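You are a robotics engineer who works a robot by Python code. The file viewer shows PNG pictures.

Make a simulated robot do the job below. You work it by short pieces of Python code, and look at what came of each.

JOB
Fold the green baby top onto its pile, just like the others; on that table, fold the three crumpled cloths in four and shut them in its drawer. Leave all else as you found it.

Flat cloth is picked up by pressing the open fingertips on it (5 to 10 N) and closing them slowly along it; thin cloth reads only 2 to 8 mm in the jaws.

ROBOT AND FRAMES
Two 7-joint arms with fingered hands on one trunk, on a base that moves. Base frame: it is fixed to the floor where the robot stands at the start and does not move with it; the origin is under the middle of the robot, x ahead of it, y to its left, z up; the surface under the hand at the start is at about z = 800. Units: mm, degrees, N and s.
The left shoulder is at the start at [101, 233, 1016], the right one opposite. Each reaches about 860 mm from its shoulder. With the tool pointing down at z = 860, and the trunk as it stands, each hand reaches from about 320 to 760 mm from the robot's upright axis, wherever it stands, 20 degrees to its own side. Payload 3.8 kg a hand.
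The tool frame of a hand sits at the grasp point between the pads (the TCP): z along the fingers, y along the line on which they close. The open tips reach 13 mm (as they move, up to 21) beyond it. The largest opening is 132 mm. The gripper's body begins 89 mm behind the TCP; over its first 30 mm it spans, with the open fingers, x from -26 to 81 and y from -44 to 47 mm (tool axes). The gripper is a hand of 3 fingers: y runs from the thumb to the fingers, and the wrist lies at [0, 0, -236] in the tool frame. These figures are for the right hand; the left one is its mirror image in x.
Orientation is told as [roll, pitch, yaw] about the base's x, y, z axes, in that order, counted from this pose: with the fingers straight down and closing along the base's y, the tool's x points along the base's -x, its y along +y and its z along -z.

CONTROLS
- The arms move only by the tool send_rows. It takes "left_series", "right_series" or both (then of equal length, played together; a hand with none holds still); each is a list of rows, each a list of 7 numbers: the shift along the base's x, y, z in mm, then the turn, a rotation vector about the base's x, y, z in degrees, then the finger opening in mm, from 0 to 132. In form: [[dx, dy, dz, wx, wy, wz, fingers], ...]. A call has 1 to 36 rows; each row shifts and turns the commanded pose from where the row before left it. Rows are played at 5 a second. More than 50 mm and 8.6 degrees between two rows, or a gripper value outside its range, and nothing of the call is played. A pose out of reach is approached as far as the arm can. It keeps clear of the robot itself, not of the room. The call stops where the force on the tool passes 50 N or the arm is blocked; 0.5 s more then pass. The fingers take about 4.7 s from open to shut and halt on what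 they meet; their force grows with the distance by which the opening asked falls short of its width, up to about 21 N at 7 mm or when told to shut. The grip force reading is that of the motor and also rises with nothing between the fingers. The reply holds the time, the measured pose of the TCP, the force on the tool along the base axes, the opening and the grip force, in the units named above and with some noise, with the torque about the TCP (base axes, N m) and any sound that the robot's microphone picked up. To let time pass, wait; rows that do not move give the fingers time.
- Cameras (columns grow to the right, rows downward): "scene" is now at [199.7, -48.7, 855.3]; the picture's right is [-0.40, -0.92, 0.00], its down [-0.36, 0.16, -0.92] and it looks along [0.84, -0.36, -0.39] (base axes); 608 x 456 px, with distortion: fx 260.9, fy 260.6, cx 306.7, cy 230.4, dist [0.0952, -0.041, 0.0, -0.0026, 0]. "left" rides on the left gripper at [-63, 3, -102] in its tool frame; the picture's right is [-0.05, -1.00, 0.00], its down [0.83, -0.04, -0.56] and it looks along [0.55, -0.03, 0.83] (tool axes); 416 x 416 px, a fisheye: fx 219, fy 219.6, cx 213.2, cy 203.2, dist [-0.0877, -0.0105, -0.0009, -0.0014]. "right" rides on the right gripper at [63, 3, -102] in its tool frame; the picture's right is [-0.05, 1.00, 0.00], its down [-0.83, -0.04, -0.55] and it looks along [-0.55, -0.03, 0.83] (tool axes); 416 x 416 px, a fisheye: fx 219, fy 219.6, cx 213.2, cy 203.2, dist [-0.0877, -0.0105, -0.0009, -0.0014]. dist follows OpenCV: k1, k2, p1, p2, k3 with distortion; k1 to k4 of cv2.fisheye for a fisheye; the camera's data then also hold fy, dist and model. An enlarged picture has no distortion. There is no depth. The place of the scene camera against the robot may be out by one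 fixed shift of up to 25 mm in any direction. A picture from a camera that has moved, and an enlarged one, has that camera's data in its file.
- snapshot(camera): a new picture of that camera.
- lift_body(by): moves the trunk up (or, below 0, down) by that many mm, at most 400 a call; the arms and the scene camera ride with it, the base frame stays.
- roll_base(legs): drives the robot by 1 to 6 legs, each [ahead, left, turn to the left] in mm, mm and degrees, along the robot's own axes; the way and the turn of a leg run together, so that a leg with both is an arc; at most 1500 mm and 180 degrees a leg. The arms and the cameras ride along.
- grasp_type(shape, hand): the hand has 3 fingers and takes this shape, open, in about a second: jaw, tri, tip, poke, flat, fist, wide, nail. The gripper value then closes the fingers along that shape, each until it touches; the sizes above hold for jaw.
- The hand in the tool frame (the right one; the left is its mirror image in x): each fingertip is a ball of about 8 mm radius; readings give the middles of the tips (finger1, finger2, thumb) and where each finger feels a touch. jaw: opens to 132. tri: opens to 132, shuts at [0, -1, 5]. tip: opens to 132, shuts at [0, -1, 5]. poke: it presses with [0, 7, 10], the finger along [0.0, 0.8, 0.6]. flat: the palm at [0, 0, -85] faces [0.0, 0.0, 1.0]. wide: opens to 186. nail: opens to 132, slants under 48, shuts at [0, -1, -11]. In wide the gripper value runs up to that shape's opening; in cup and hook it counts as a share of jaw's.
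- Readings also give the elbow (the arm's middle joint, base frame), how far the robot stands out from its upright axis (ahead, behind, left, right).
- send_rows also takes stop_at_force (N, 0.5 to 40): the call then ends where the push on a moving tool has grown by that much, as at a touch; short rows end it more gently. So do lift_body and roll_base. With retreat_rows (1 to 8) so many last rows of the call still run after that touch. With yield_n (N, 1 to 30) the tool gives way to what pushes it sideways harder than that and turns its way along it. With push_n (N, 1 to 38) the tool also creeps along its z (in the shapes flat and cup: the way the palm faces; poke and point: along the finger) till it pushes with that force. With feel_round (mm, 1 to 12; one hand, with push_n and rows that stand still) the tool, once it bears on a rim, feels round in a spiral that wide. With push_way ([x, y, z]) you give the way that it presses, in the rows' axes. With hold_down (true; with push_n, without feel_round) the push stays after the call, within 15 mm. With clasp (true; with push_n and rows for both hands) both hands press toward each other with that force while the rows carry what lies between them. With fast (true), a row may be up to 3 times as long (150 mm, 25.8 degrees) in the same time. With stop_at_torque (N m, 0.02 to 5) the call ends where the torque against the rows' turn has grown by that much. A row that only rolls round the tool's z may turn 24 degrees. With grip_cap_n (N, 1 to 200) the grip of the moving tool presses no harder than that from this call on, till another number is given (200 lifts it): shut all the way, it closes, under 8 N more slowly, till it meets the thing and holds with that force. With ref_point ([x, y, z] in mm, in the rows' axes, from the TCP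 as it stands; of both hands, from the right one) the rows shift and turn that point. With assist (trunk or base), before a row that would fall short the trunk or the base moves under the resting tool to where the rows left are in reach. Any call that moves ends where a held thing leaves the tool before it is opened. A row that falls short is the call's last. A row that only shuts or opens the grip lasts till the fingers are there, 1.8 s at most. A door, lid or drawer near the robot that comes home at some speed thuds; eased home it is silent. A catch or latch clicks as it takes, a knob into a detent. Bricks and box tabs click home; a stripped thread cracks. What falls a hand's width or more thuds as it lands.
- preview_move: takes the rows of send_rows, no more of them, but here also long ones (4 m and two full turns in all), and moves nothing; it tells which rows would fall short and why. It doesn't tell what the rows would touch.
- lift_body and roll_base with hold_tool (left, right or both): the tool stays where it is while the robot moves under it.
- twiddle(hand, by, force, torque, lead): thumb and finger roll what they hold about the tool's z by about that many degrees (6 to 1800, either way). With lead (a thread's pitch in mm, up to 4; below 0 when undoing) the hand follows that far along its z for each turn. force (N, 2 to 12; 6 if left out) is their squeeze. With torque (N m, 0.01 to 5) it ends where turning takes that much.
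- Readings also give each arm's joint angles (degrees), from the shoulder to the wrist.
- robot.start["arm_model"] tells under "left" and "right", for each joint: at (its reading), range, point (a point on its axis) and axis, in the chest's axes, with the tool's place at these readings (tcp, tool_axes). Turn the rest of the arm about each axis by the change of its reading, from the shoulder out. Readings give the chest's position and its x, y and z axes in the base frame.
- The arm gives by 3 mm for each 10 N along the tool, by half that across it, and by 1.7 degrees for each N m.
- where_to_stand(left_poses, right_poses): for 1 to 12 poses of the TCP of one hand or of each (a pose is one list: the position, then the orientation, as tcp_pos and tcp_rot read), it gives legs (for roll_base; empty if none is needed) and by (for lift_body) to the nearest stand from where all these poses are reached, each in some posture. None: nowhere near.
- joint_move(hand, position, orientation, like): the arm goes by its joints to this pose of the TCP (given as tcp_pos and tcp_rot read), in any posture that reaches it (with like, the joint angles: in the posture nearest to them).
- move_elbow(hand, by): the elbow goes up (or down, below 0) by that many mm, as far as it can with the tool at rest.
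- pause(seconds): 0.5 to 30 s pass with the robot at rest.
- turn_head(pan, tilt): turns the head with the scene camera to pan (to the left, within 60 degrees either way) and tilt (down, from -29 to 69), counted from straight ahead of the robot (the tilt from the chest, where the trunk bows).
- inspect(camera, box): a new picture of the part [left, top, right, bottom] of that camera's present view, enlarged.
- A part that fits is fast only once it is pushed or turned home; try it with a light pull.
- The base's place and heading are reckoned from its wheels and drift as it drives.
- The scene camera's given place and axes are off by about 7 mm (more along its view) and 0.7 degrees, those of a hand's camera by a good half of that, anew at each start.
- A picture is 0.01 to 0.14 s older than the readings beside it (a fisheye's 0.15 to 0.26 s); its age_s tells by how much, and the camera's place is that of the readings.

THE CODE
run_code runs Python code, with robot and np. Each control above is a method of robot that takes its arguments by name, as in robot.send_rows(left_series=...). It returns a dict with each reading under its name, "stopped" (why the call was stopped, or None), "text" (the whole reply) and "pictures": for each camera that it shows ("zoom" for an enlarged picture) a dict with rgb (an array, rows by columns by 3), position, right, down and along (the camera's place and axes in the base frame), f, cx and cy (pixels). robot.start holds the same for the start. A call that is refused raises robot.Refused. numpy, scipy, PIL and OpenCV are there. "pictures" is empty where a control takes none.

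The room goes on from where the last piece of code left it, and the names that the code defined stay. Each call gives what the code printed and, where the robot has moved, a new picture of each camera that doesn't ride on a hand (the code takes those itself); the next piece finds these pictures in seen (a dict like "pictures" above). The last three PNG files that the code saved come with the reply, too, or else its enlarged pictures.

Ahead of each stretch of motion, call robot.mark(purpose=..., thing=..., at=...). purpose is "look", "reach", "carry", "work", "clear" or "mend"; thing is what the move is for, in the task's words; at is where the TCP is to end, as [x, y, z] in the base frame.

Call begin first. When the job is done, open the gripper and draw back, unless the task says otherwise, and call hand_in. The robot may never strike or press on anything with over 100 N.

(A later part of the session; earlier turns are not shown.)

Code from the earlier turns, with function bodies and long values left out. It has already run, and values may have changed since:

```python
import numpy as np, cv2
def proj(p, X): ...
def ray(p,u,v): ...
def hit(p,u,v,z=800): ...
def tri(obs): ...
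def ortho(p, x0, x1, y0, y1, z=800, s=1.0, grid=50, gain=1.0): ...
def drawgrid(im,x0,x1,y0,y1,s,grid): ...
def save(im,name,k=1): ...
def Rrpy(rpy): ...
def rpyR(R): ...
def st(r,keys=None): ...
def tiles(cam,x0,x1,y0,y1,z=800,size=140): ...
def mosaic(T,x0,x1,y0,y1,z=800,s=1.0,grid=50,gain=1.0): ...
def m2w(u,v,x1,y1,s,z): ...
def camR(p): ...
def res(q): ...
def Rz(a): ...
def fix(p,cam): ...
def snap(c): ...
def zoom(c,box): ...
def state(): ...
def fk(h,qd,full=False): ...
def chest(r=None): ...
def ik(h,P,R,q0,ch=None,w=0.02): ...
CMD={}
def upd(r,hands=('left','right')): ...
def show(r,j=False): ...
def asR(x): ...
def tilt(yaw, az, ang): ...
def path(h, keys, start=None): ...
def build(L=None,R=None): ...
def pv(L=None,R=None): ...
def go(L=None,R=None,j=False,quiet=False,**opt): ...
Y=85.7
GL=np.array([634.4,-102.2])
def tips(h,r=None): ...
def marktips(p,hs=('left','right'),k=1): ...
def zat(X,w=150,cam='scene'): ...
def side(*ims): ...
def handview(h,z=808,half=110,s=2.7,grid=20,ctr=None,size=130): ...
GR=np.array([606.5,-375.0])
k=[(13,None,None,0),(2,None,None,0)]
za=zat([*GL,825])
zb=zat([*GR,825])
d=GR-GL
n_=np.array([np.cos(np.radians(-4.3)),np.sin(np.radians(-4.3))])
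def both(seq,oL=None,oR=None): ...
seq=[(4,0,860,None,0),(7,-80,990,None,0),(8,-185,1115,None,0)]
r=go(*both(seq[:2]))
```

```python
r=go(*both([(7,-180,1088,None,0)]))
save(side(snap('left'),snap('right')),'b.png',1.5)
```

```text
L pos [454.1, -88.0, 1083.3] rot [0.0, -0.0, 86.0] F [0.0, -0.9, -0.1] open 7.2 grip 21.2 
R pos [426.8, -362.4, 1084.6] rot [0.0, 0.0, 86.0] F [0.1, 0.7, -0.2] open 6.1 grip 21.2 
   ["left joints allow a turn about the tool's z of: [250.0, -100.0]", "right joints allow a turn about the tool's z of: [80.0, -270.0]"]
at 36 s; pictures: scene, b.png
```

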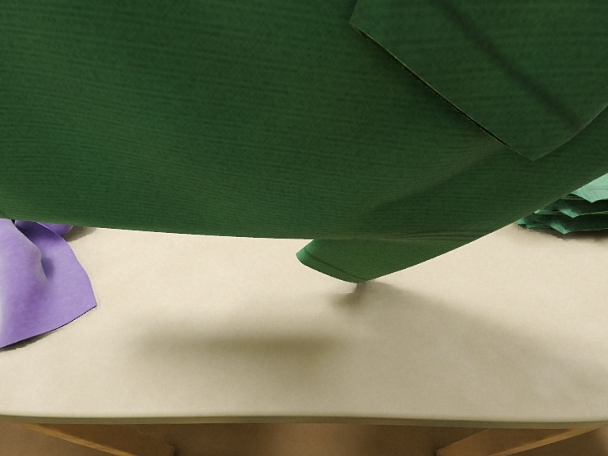

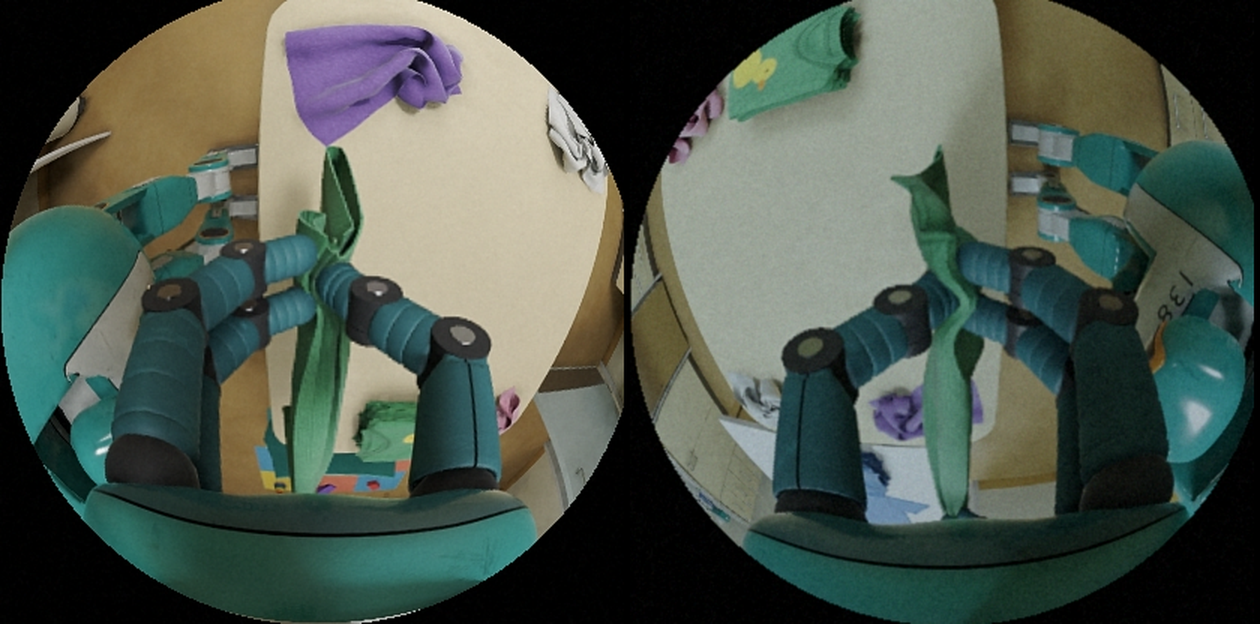

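```python
robot.mark(purpose='work',thing='green baby top (lay face down, first side folded)',at=[*(GL+135*n_),828])
Rt=tilt(Y,-4.3,8)
seq=[(4,-125,1058,None,0),(10,10,945,None,0),(7,105,858,Rt,0),(4,135,830,Rt,0)]
pv(*both(seq))
r=go(*both(seq))
Ts=tiles('scene',400,850,-480,-30,size=200)
save(mosaic(Ts,400,850,-480,-30,810,2),'a.png')
save(side(snap('left'),snap('right')),'b.png',1.5)
```

```text
left_series 25 max step 20.2 1.1
right_series 25 max step 20.2 1.1
every row is in reach
left fingertips at the last pose, as now bent (base frame): [[762.0, -99.0, 821.0], [761.0, -123.0, 822.0], [778.0, -112.0, 825.0]]
right fingertips at the last pose, as now bent (base frame): [[734.0, -397.0, 823.0], [735.0, -373.0, 822.0], [748.0, -386.0, 826.0]]
L pos [768.6, -111.5, 827.3] rot [-8.0, 0.0, 86.0] F [-0.2, -0.5, 0.3] open 7.0 grip 20.7 
R pos [741.5, -385.1, 827.5] rot [-8.0, 0.0, 86.0] F [-0.1, 0.4, 0.2] open 6.1 grip 20.8 
   ["left joints allow a turn about the tool's z of: [200.0, -140.0]", "right joints allow a turn about the tool's z of: [130.0, -210.0]"]
at 42 s; pictures: scene, a.png, b.png
```

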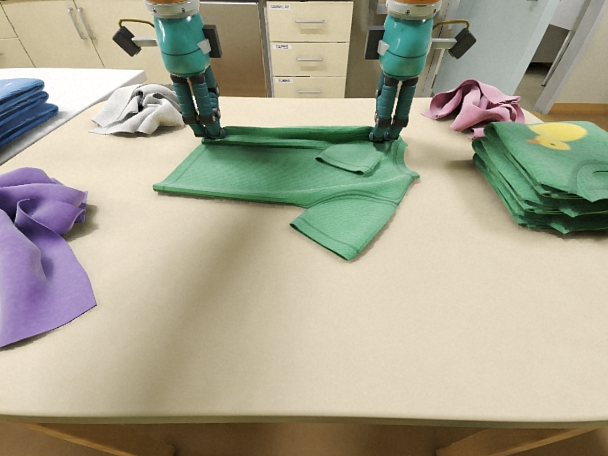

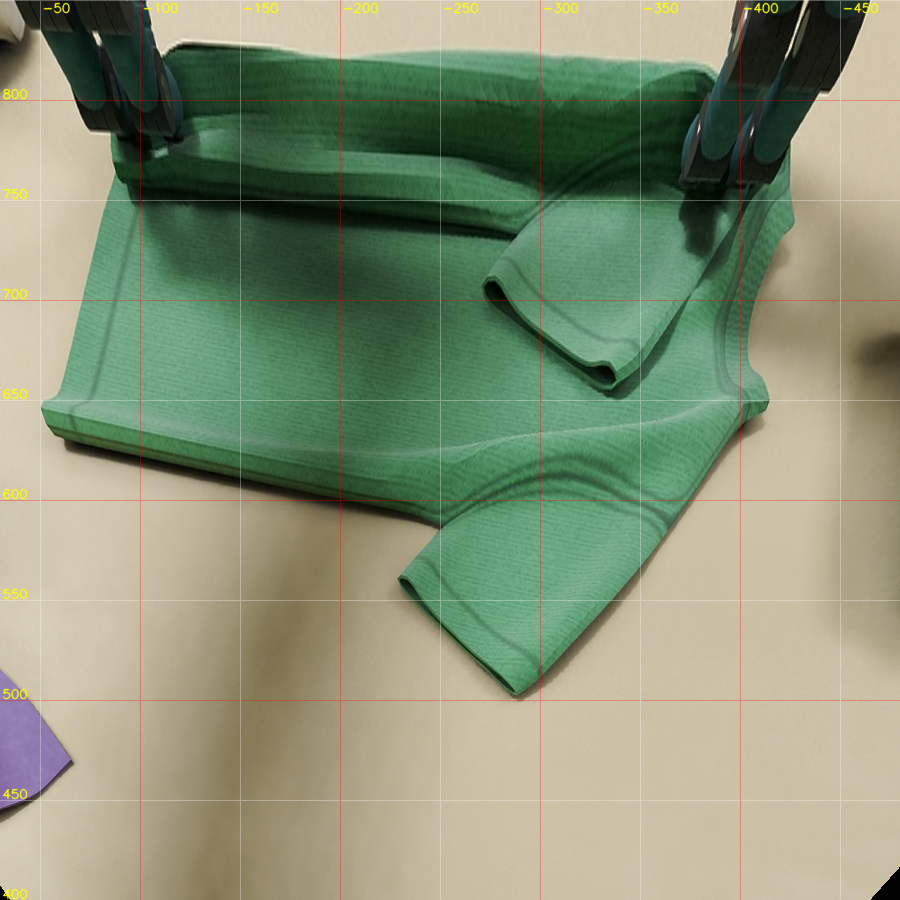

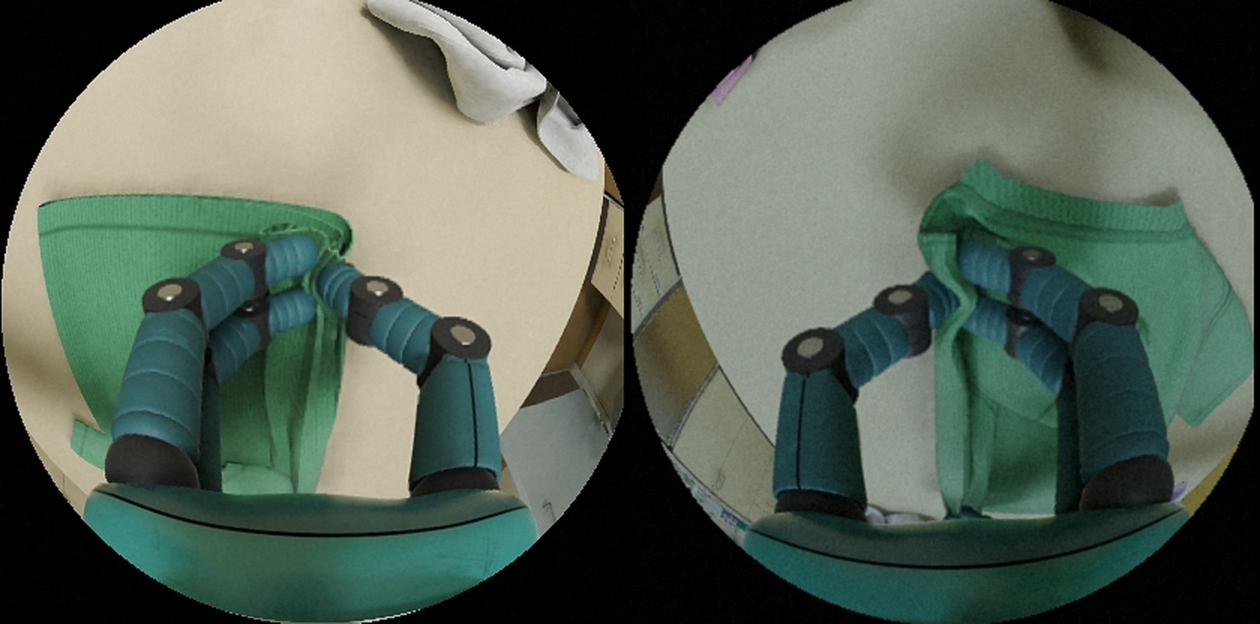

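```python
save(side(zat([635,-70,812],70),zat([610,-290,812],130)),'a.png')
def hz(h,X,w=100):
    return zat(X,w,h)
save(side(hz('left',[640,-60,810],70),hz('left',[765,-100,815],100),hz('right',[640,-400,812],100)),'b.png')
save(side(handview('left',810,ctr=[700,-100]),handview('right',810,ctr=[680,-370])),'c.png')
```

```text
at 42 s; pictures: a.png, b.png, c.png
```

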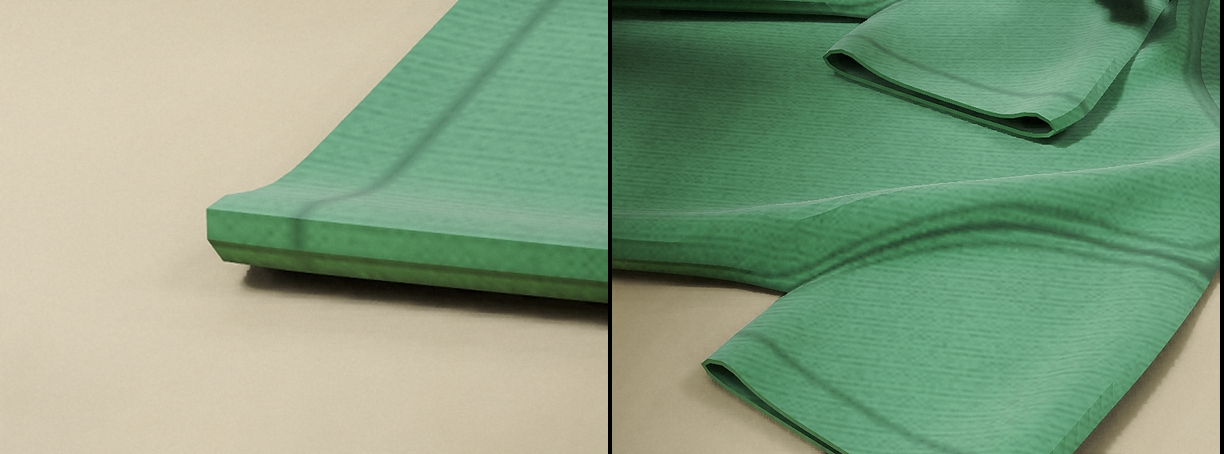

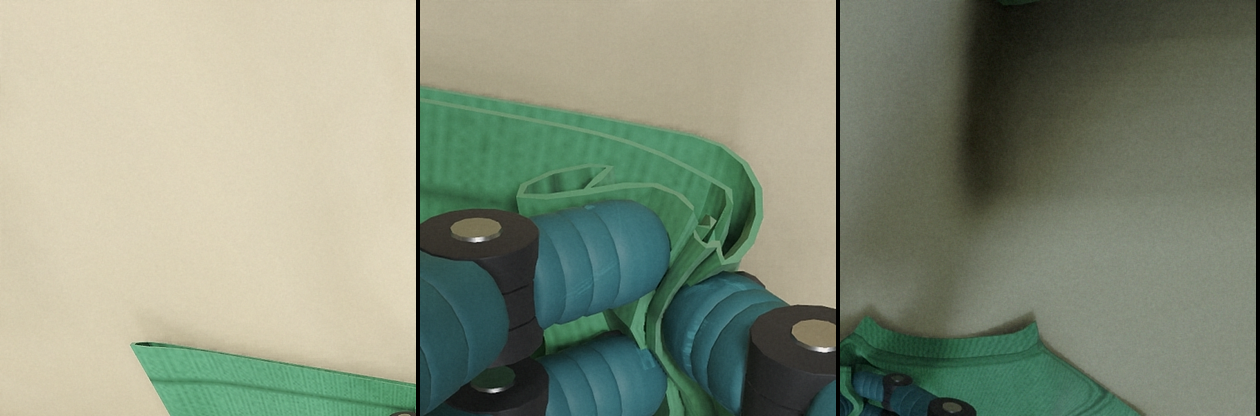

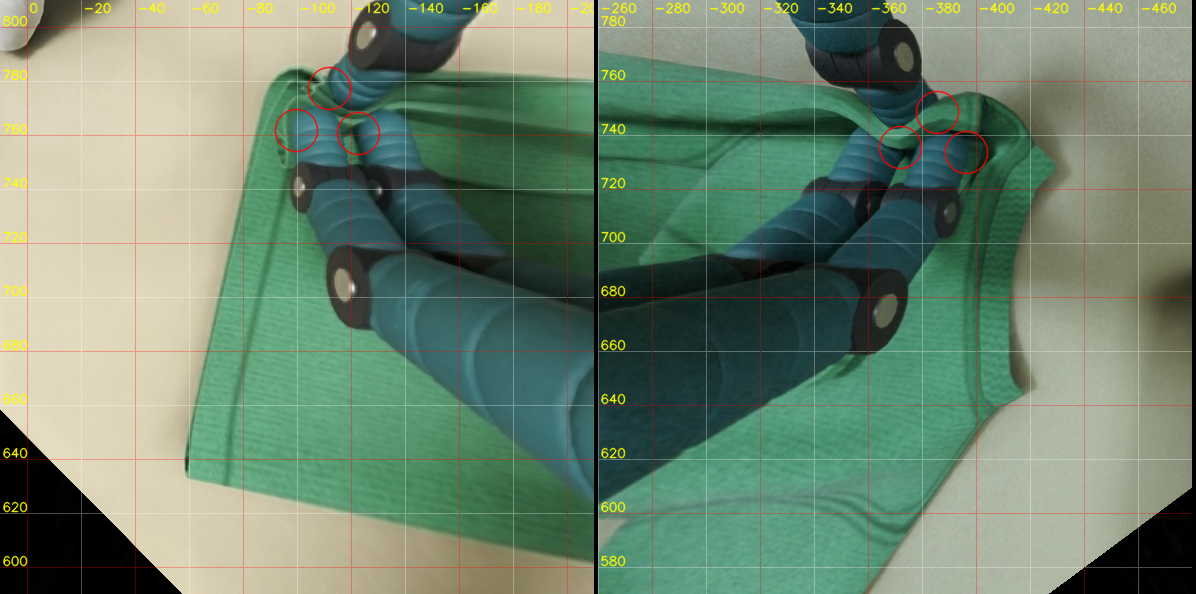

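```python
Rt=tilt(Y,-4.3,20)
seq=[(7,190,832,Rt,0)]
pv(*both(seq))
robot.mark(purpose='work',thing='green baby top (draw it flat)',at=[*(GL+190*n_),832])
r=go(*both(seq))
Ts=tiles('scene',450,900,-480,-30,size=200)
save(mosaic(Ts,450,900,-480,-30,810,2),'a.png')
save(side(zat([650,-70,812],70),zat([640,-290,812],130)),'b.png')
```

```text
left_series 7 max step 9.8 1.7
right_series 7 max step 9.8 1.7
every row is in reach
left fingertips at the last pose, as now bent (base frame): [[818.0, -103.0, 822.0], [817.0, -127.0, 823.0], [832.0, -116.0, 829.0]]
right fingertips at the last pose, as now bent (base frame): [[790.0, -401.0, 824.0], [792.0, -377.0, 823.0], [803.0, -390.0, 829.0]]
L pos [823.3, -115.7, 828.9] rot [-20.0, 0.0, 86.0] F [-0.5, -0.8, -0.1] open 6.8 grip 21.1 
R pos [795.9, -389.6, 829.2] rot [-20.0, 0.0, 86.0] F [0.1, 0.6, 0.1] open 6.1 grip 20.8 
   ["left joints allow a turn about the tool's z of: [200.0, -140.0]", "right joints allow a turn about the tool's z of: [140.0, -210.0]"]
at 44 s; pictures: scene, a.png, b.png
```

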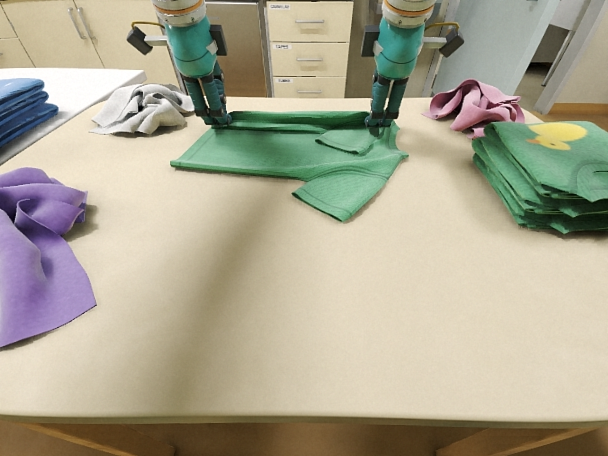

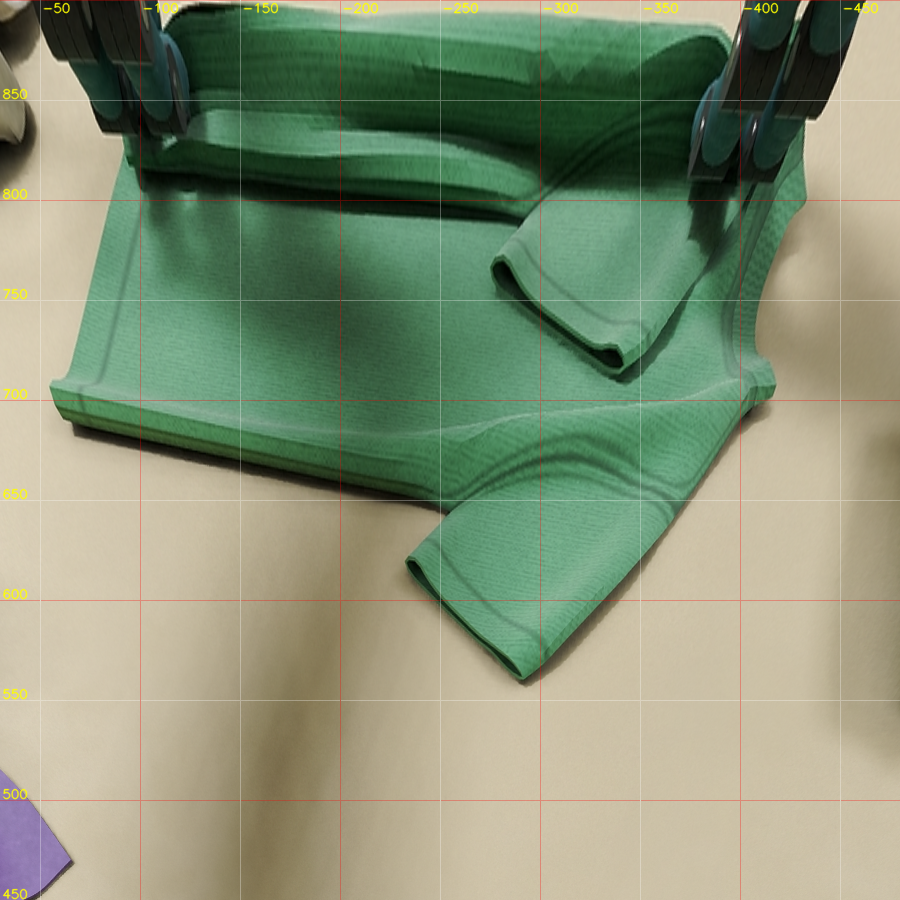

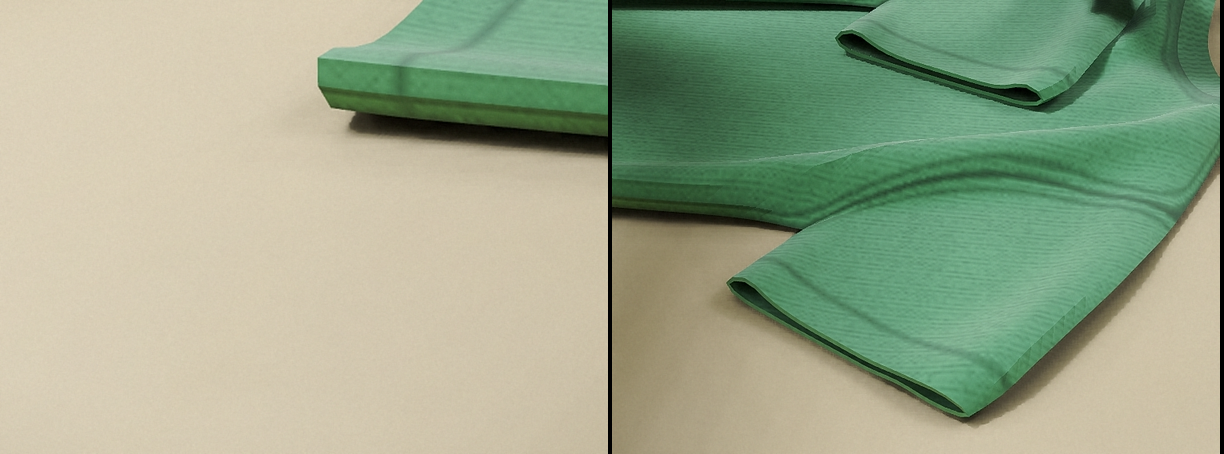

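```python
def drive(legs,**kw):
    r=robot.roll_base(legs=legs,**kw); upd(r); show(r); print('base',r['robot x, y, heading'],r['stands out']); return r
sh=np.array([0,-14.])
robot.mark(purpose='mend',thing='green baby top (edge curled under: lift and lay again over the table edge)',at=[*(GL+sh-165*n_),1092])
seq=[(8,100,960,tilt(Y,-4.3,8),0),(8,-40,1092,Y,0),(6,-165,1095,Y,0)]
r=go(*both(seq,GL+sh,GR+sh))
save(side(snap('left'),snap('right')),'b.png',1.5)
```

```text
L pos [468.8, -102.6, 1091.3] rot [0.0, 0.0, 86.0] F [-0.1, -1.1, -0.6] open 6.1 grip 20.7 
R pos [441.5, -377.1, 1091.2] rot [0.0, 0.0, 86.0] F [0.3, 0.6, 0.3] open 6.1 grip 20.4 
   ["left joints allow a turn about the tool's z of: [250.0, -100.0]", "right joints allow a turn about the tool's z of: [90.0, -260.0]"]
at 51 s; pictures: scene, b.png
```

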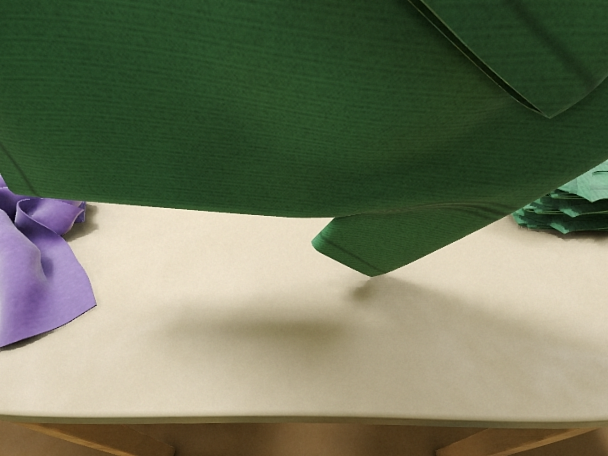

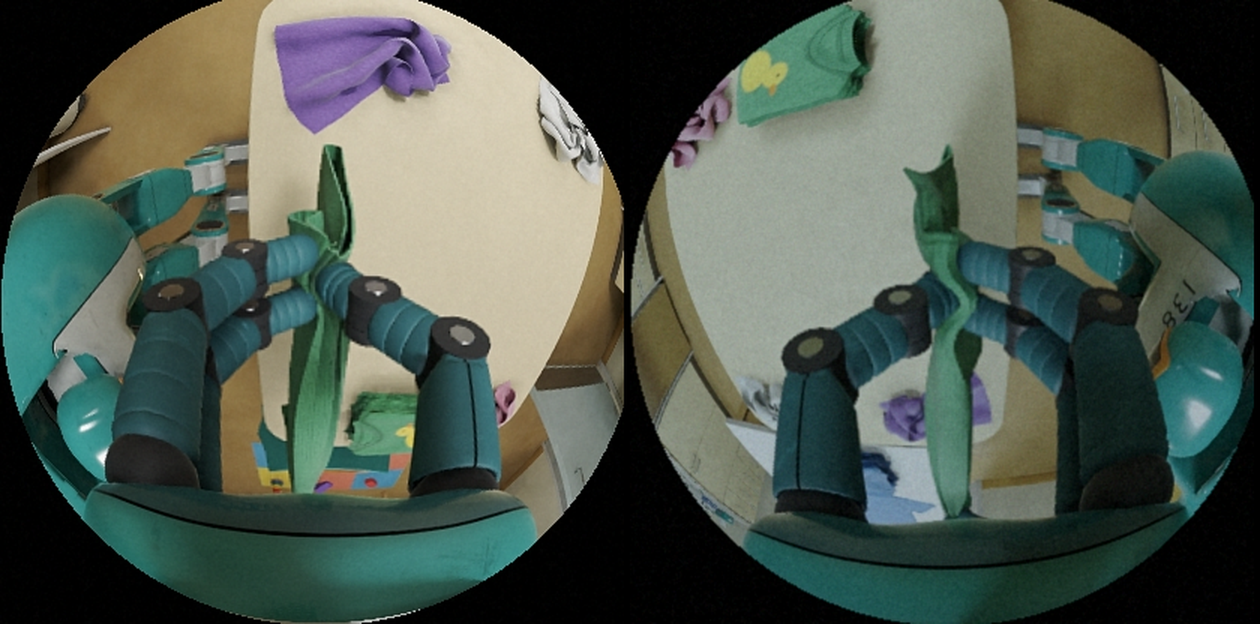

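```python
r=drive([[-150,0,0]])
oL=CMD['left'][0][:2].copy(); oR=CMD['right'][0][:2].copy(); print(oL,oR)
seq=[(9,0,905,Y,0)]
pv(*both(seq+[(5,70,848,Y,0),(9,230,832,Y,0)],oL,oR))
r=go(*both(seq,oL,oR))
save(side(snap('left'),snap('right')),'b.png',1.5)
```

```text
L pos [320.9, -92.9, 1091.2] rot [0.0, 0.0, 86.0] F [-0.4, -0.5, -0.4] open 6.1 grip 20.7 
R pos [293.3, -367.4, 1090.6] rot [0.0, 0.0, 86.0] F [0.3, 0.7, 0.2] open 6.1 grip 20.8 
base [-29.6, -237.0, -3.6] [400.0, 280.0, 510.0, 460.0]
[320.9 -92.9] [ 293.3 -367.4]
left_series 23 max step 26.0 0.0
right_series 23 max step 25.9 0.1
every row is in reach
left fingertips at the last pose, as now bent (base frame): [[543.0, -98.0, 829.0], [542.0, -122.0, 830.0], [557.0, -111.0, 831.0]]
right fingertips at the last pose, as now bent (base frame): [[514.0, -396.0, 831.0], [516.0, -373.0, 830.0], [528.0, -385.0, 832.0]]
L pos [319.9, -92.9, 906.3] rot [0.0, 0.0, 86.0] F [-0.6, -0.9, 0.1] open 6.1 grip 21.3 
R pos [292.5, -368.0, 907.1] rot [-0.0, -0.0, 86.0] F [0.3, 0.7, 0.2] open 6.1 grip 21.4 
   ["left joints allow a turn about the tool's z of: [250.0, -90.0]", "right joints allow a turn about the tool's z of: [80.0, -260.0]"]
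at 57 s; pictures: scene, b.png
```

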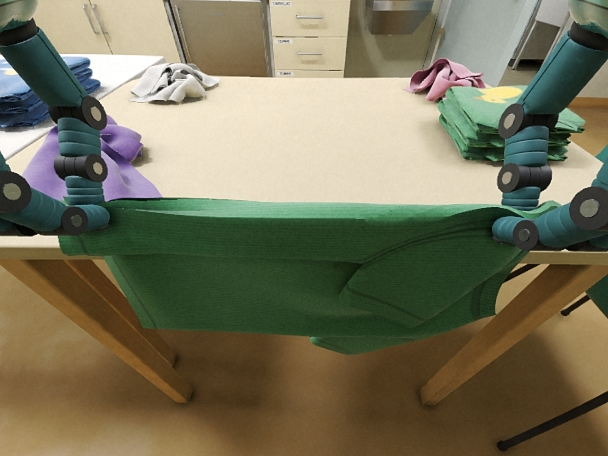

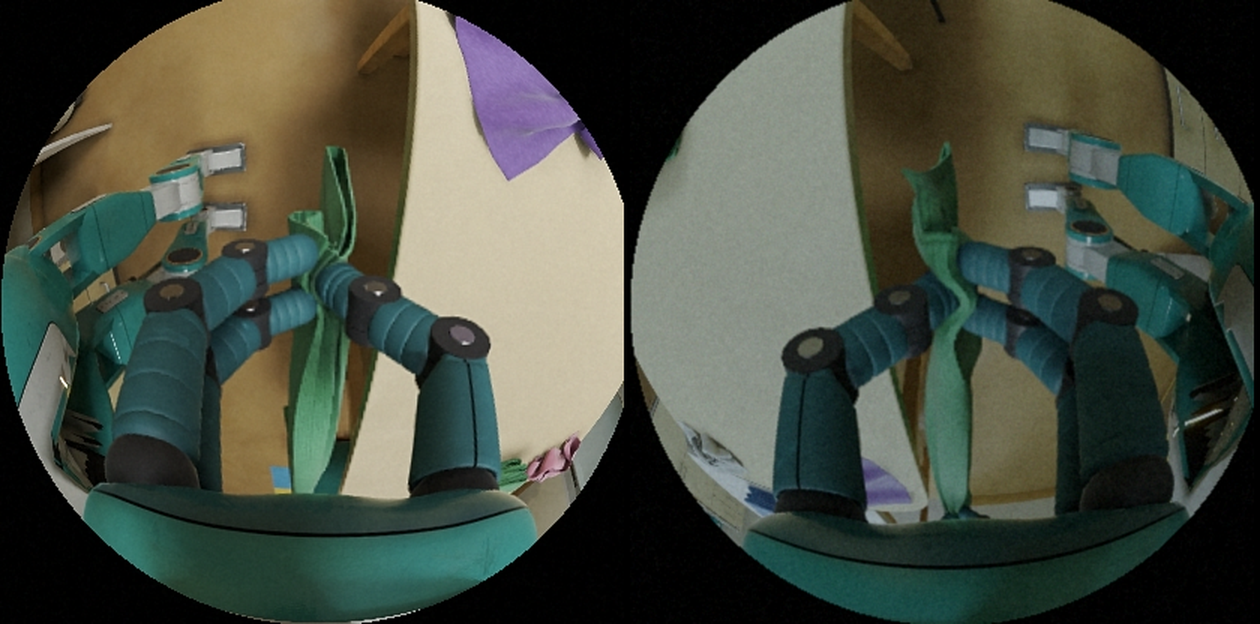

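```python
robot.mark(purpose='work',thing='green baby top (lay face down, first side folded)',at=[715,-122,828])
r=go(*both([(5,70,850,Y,0),(10,230,829,Y,0)],oL,oR))
r=drive([[165,0,0]])
Ts=tiles('scene',380,830,-480,-30,size=200)
save(mosaic(Ts,380,830,-480,-30,810,2),'a.png')
save(side(snap('left'),snap('right')),'b.png',1.5)
```

```text
L pos [549.4, -110.8, 830.4] rot [-0.0, 0.0, 86.0] F [-0.1, -0.1, 0.2] open 5.9 grip 20.7 
R pos [521.9, -384.4, 831.3] rot [0.0, -0.0, 86.0] F [-0.1, 0.4, 0.0] open 6.1 grip 20.9 
   ["left joints allow a turn about the tool's z of: [210.0, -130.0]", "right joints allow a turn about the tool's z of: [120.0, -210.0]"]
L pos [711.2, -119.6, 831.5] rot [-0.0, 0.0, 86.0] F [-0.5, -0.5, 0.1] open 5.9 grip 21.6 
R pos [684.1, -394.2, 831.8] rot [-0.0, -0.0, 86.0] F [0.3, 0.5, 0.5] open 6.1 grip 20.6 
base [137.6, -243.7, -3.4] [620.0, 280.0, 400.0, 370.0]
at 63 s; pictures: scene, a.png, b.png
```

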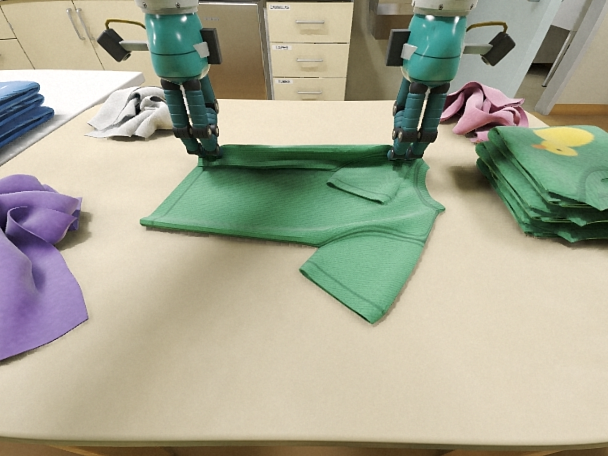

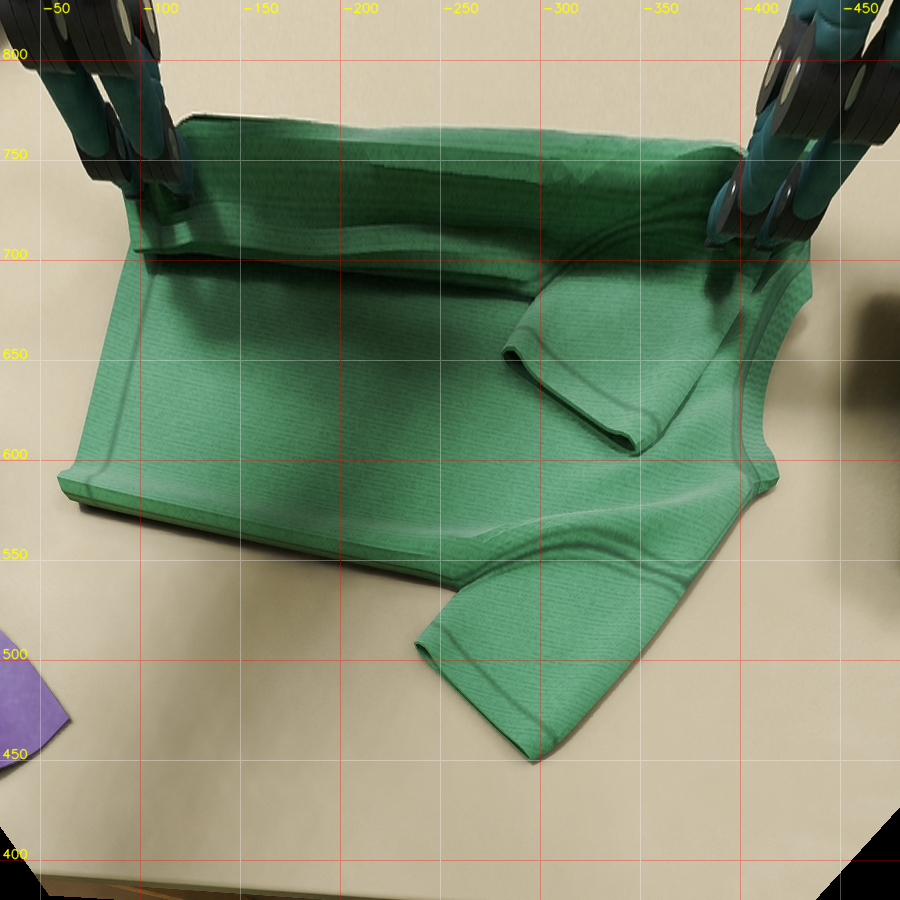

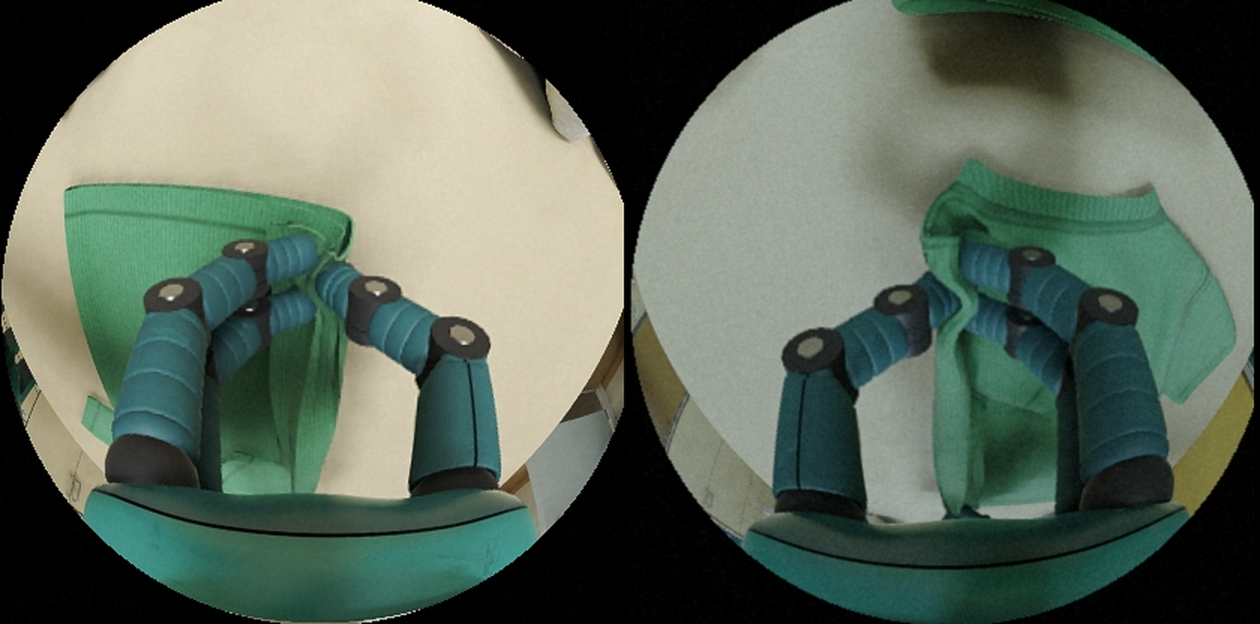

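```python
robot.mark(purpose='clear',thing='green baby top (first side folded)',at=[660,-110,920])
pL=CMD['left'][0].copy(); pR=CMD['right'][0].copy()
r=go([(7,pL+[4,0,0],None,40),(4,pL+[4,0,45],None,45),(4,pL+[-50,20,90],None,45)],[(7,pR+[4,0,0],None,40),(4,pR+[4,0,45],None,45),(4,pR+[-70,10,90],None,45)])
Ts=tiles('scene',380,830,-480,-30,size=200)
save(mosaic(Ts,380,830,-480,-30,812,2),'a.png')
save(side(handview('left',812,130,2.3,ctr=[650,-140]),handview('right',812,130,2.3,ctr=[610,-340])),'b.png')
```

```text
L pos [661.7, -99.6, 921.2] rot [0.0, 0.0, 86.0] F [-0.4, 0.2, 0.1] open 43.3 grip 0.1 
R pos [613.9, -383.1, 921.5] rot [0.0, -0.0, 86.0] F [0.4, -0.2, 0.2] open 42.0 grip 0.0 
   ["left joints allow a turn about the tool's z of: [220.0, -120.0]", "right joints allow a turn about the tool's z of: [110.0, -230.0]"]
at 68 s; pictures: scene, a.png, b.png
```

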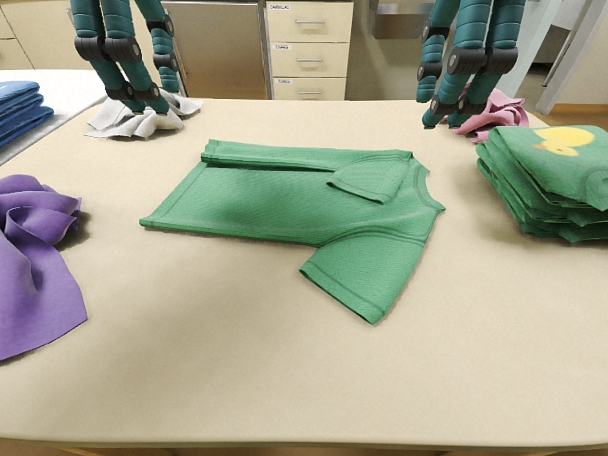

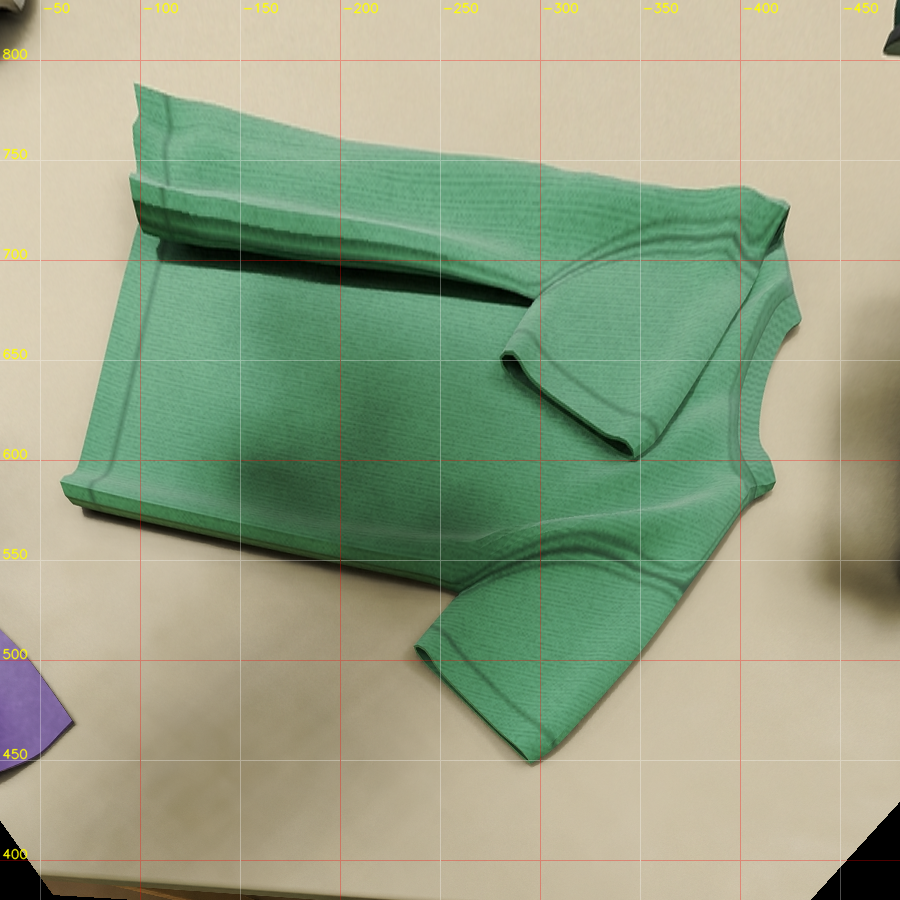

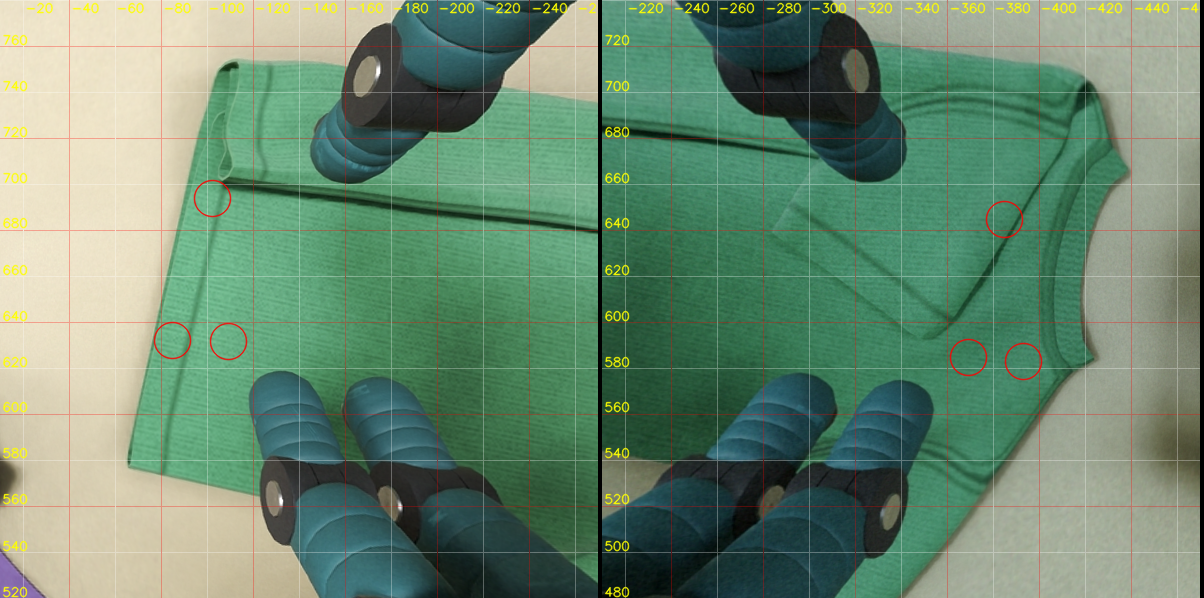

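```python
save(side(zat([580,-75,810],60),zat([735,-110,815],60)),'a.png')
save(side(hz('left',[585,-68,810],60),hz('left',[725,-105,815],70),hz('right',[590,-410,812],80)),'b.png')
# triangulate hem corners from scene + left
```

```text
at 68 s; pictures: a.png, b.png
```

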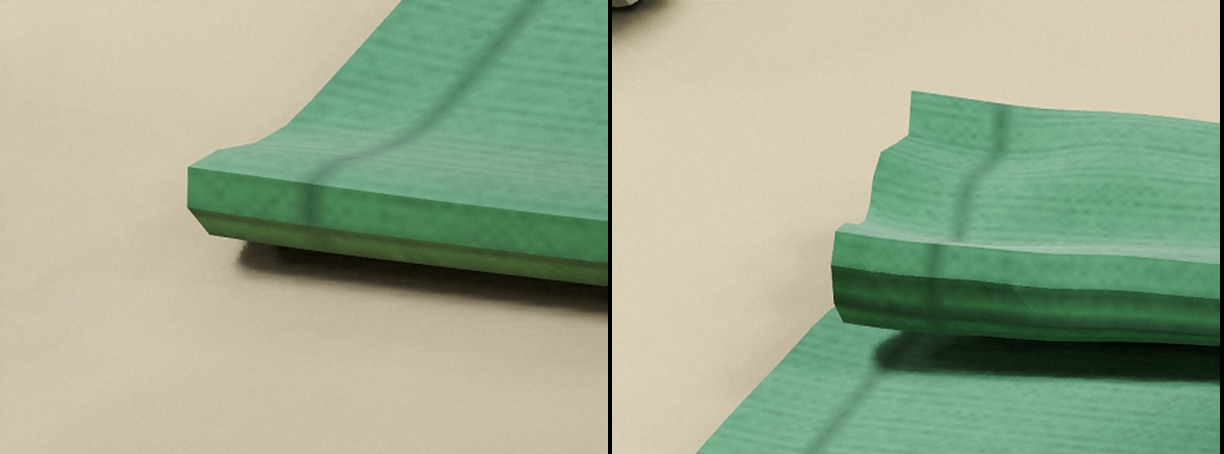

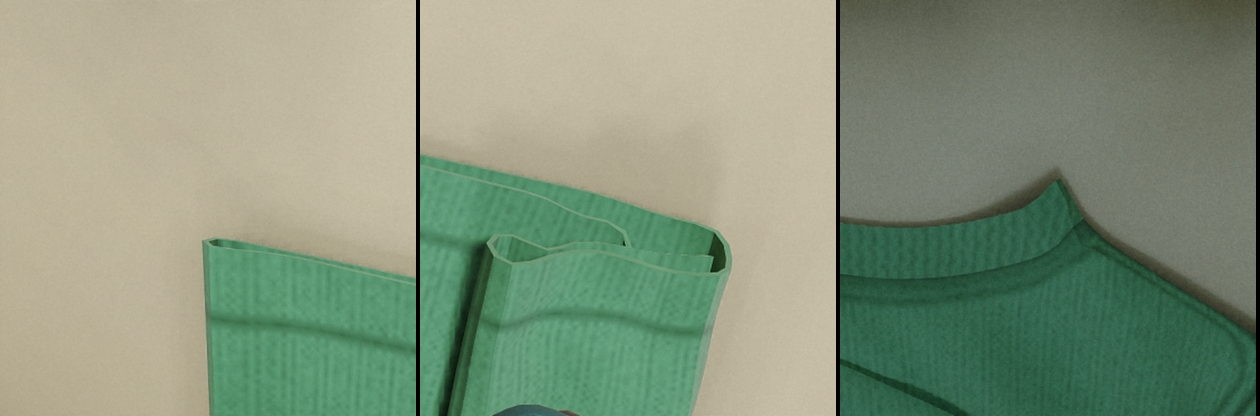

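```python
Y2=79.; n2=np.array([np.cos(np.radians(-11)),np.sin(np.radians(-11))])
BL=np.array([580.,-90]); BR=np.array([482.,-290])
robot.mark(purpose='reach',thing='green baby top (near hem corner and sleeve)',at=[*BL,816])
kL=[(7,[*BL,865],Y2,26),(4,[*BL,832],None,24)]; kR=[(7,[*BR,865],Y2,32),(4,[*BR,828],None,32)]
r=go(kL,kR)
save(side(handview('left',810,70,4,size=150),handview('right',808,70,4,size=150)),'a.png')
```

```text
L pos [580.4, -90.6, 831.7] rot [-0.0, 0.0, 79.0] F [-0.6, 0.0, -0.2] open 23.6 grip 0.1 
R pos [482.5, -289.5, 827.6] rot [0.0, 0.0, 79.0] F [0.0, 0.1, 0.3] open 31.9 grip 0.1 
   ["left joints allow a turn about the tool's z of: [230.0, -120.0]", "right joints allow a turn about the tool's z of: [90.0, -270.0]"]
at 71 s; pictures: scene, a.png
```

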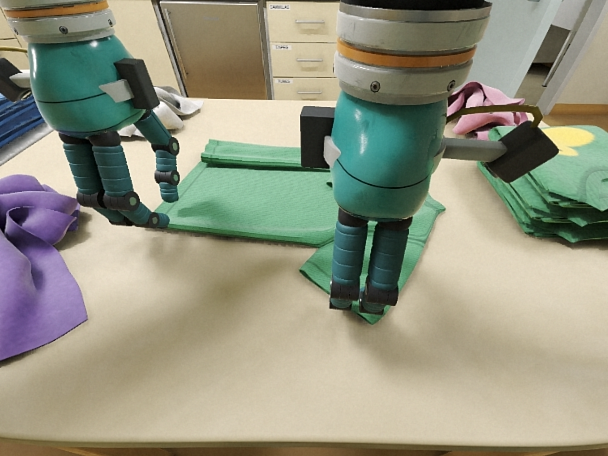

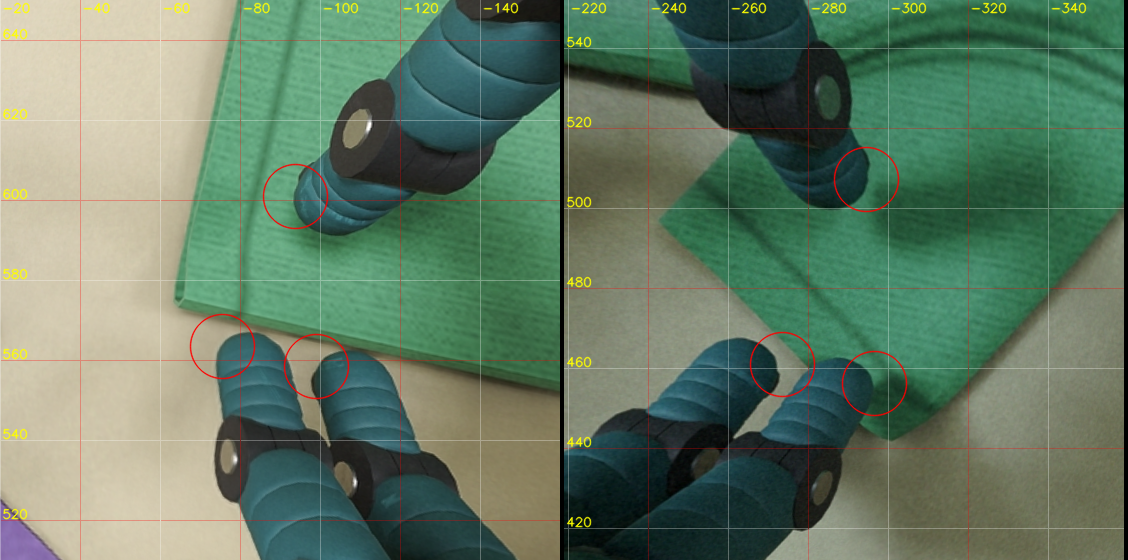

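```python
BL=BL-6*n2
def pinch(hands,F=7,wait=4,rate=4.0):
    n=max(int(np.ceil(CMD[h][2]/rate)) for h in hands)
    k=[(wait,None,None,None),(n,None,None,0),(2,None,None,0)]
    return go(k if 'left' in hands else None,k if 'right' in hands else None,push_n=F)
robot.mark(purpose='work',thing='green baby top (pinch the near side)',at=[*BL,814])
go([(3,[*BL,820],None,None)],[(3,[*BR,820],None,None)],quiet=True)
r=pinch(['left','right'])
def hands2(name='b.png'): save(side(zoom('left',[110,70,310,270]),zoom('right',[110,70,310,270])),name,1.3)
hands2()
```

```text
L pos [575.0, -89.6, 812.8] rot [-0.0, 0.0, 79.0] F [-0.1, 0.5, 5.2] open 4.8 grip 20.9 
R pos [482.7, -288.8, 813.0] rot [-0.0, 0.0, 79.0] F [-0.2, -0.7, 7.4] open 4.6 grip 21.3 
   ["left joints allow a turn about the tool's z of: [230.0, -120.0]", "right joints allow a turn about the tool's z of: [90.0, -270.0]", 'left_touch: [-, [13.6, 4.0, 12.8], -]']
at 77 s; pictures: scene, b.png
```

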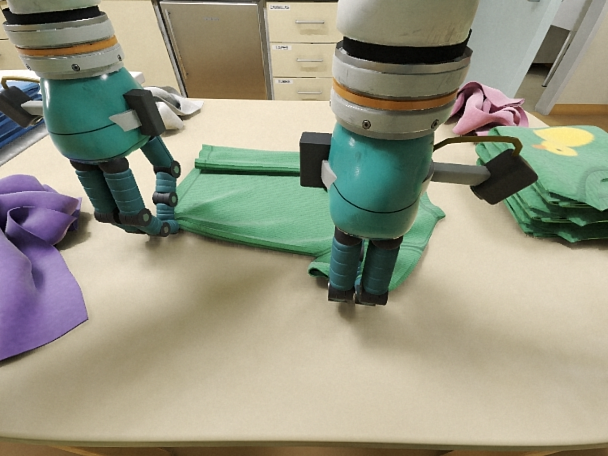

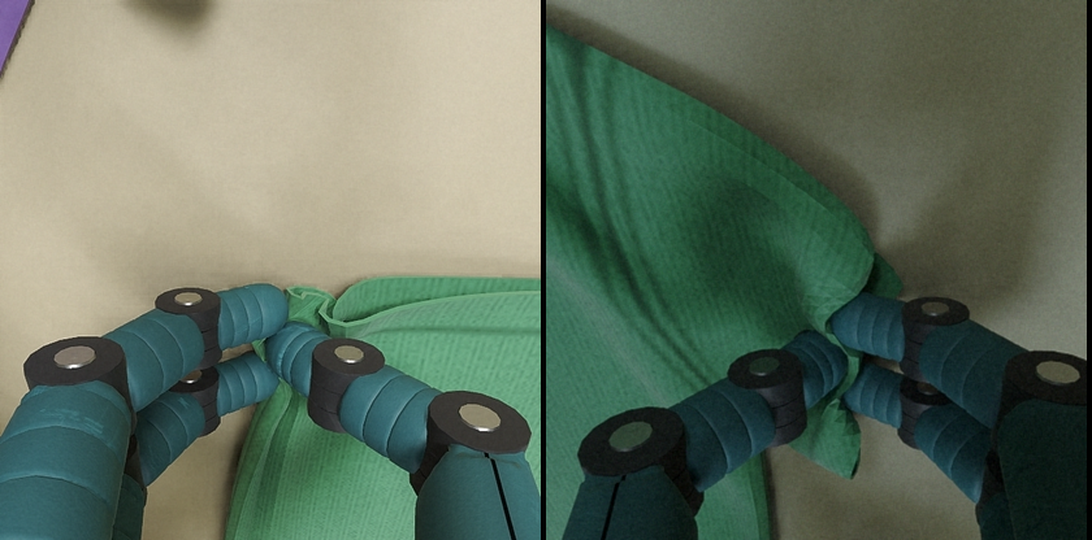

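```python
robot.mark(purpose='work',thing='green baby top (fold the second side)',at=[*(BR+132*n2),834])
tL=tilt(Y2,169,22); tR=tilt(Y2,169,15)
kL=[(4,[*(BL+6*n2),838],None,0),(5,[*(BL+26*n2),850],tilt(Y2,169,10),0),(6,[*(BL+54*n2),835],tL,0)]
kR=[(4,[*(BR+16*n2),862],None,0),(5,[*(BR+72*n2),892],tilt(Y2,169,7),0),(6,[*(BR+132*n2),842],tR,0)]
pv(kL,kR)
r=go(kL,kR)
def sview(x0,x1,y0,y1,z=812,s=2,grid=50,cam='scene',size=200):
    return mosaic(tiles(cam,x0,x1,y0,y1,z,size=size),x0,x1,y0,y1,z,s,grid,gain=1.3 if cam=='right' else 1)
save(sview(450,830,-480,-30),'a.png')
save(side(handview('left',815,110,2.7,ctr=[660,-120]),handview('right',815,110,2.7,ctr=[620,-340])),'b.png')
```

```text
left_series 15 max step 7.8 2.1
right_series 15 max step 17.7 1.4
every row is in reach
left fingertips at the last pose, as now bent (base frame): [[623.0, -86.0, 831.0], [616.0, -109.0, 831.0], [631.0, -100.0, 829.0]]
right fingertips at the last pose, as now bent (base frame): [[602.0, -327.0, 838.0], [605.0, -303.0, 837.0], [616.0, -317.0, 835.0]]
L pos [626.8, -98.8, 831.3] rot [22.0, -0.0, 79.0] F [-0.5, 0.1, 0.4] open 3.8 grip 21.1 
R pos [610.3, -315.6, 839.3] rot [15.0, -0.0, 79.0] F [0.2, 0.4, 0.1] open 3.8 grip 21.1 
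   ["left joints allow a turn about the tool's z of: [200.0, -140.0]", "right joints allow a turn about the tool's z of: [110.0, -230.0]"]
at 81 s; pictures: scene, a.png, b.png
```

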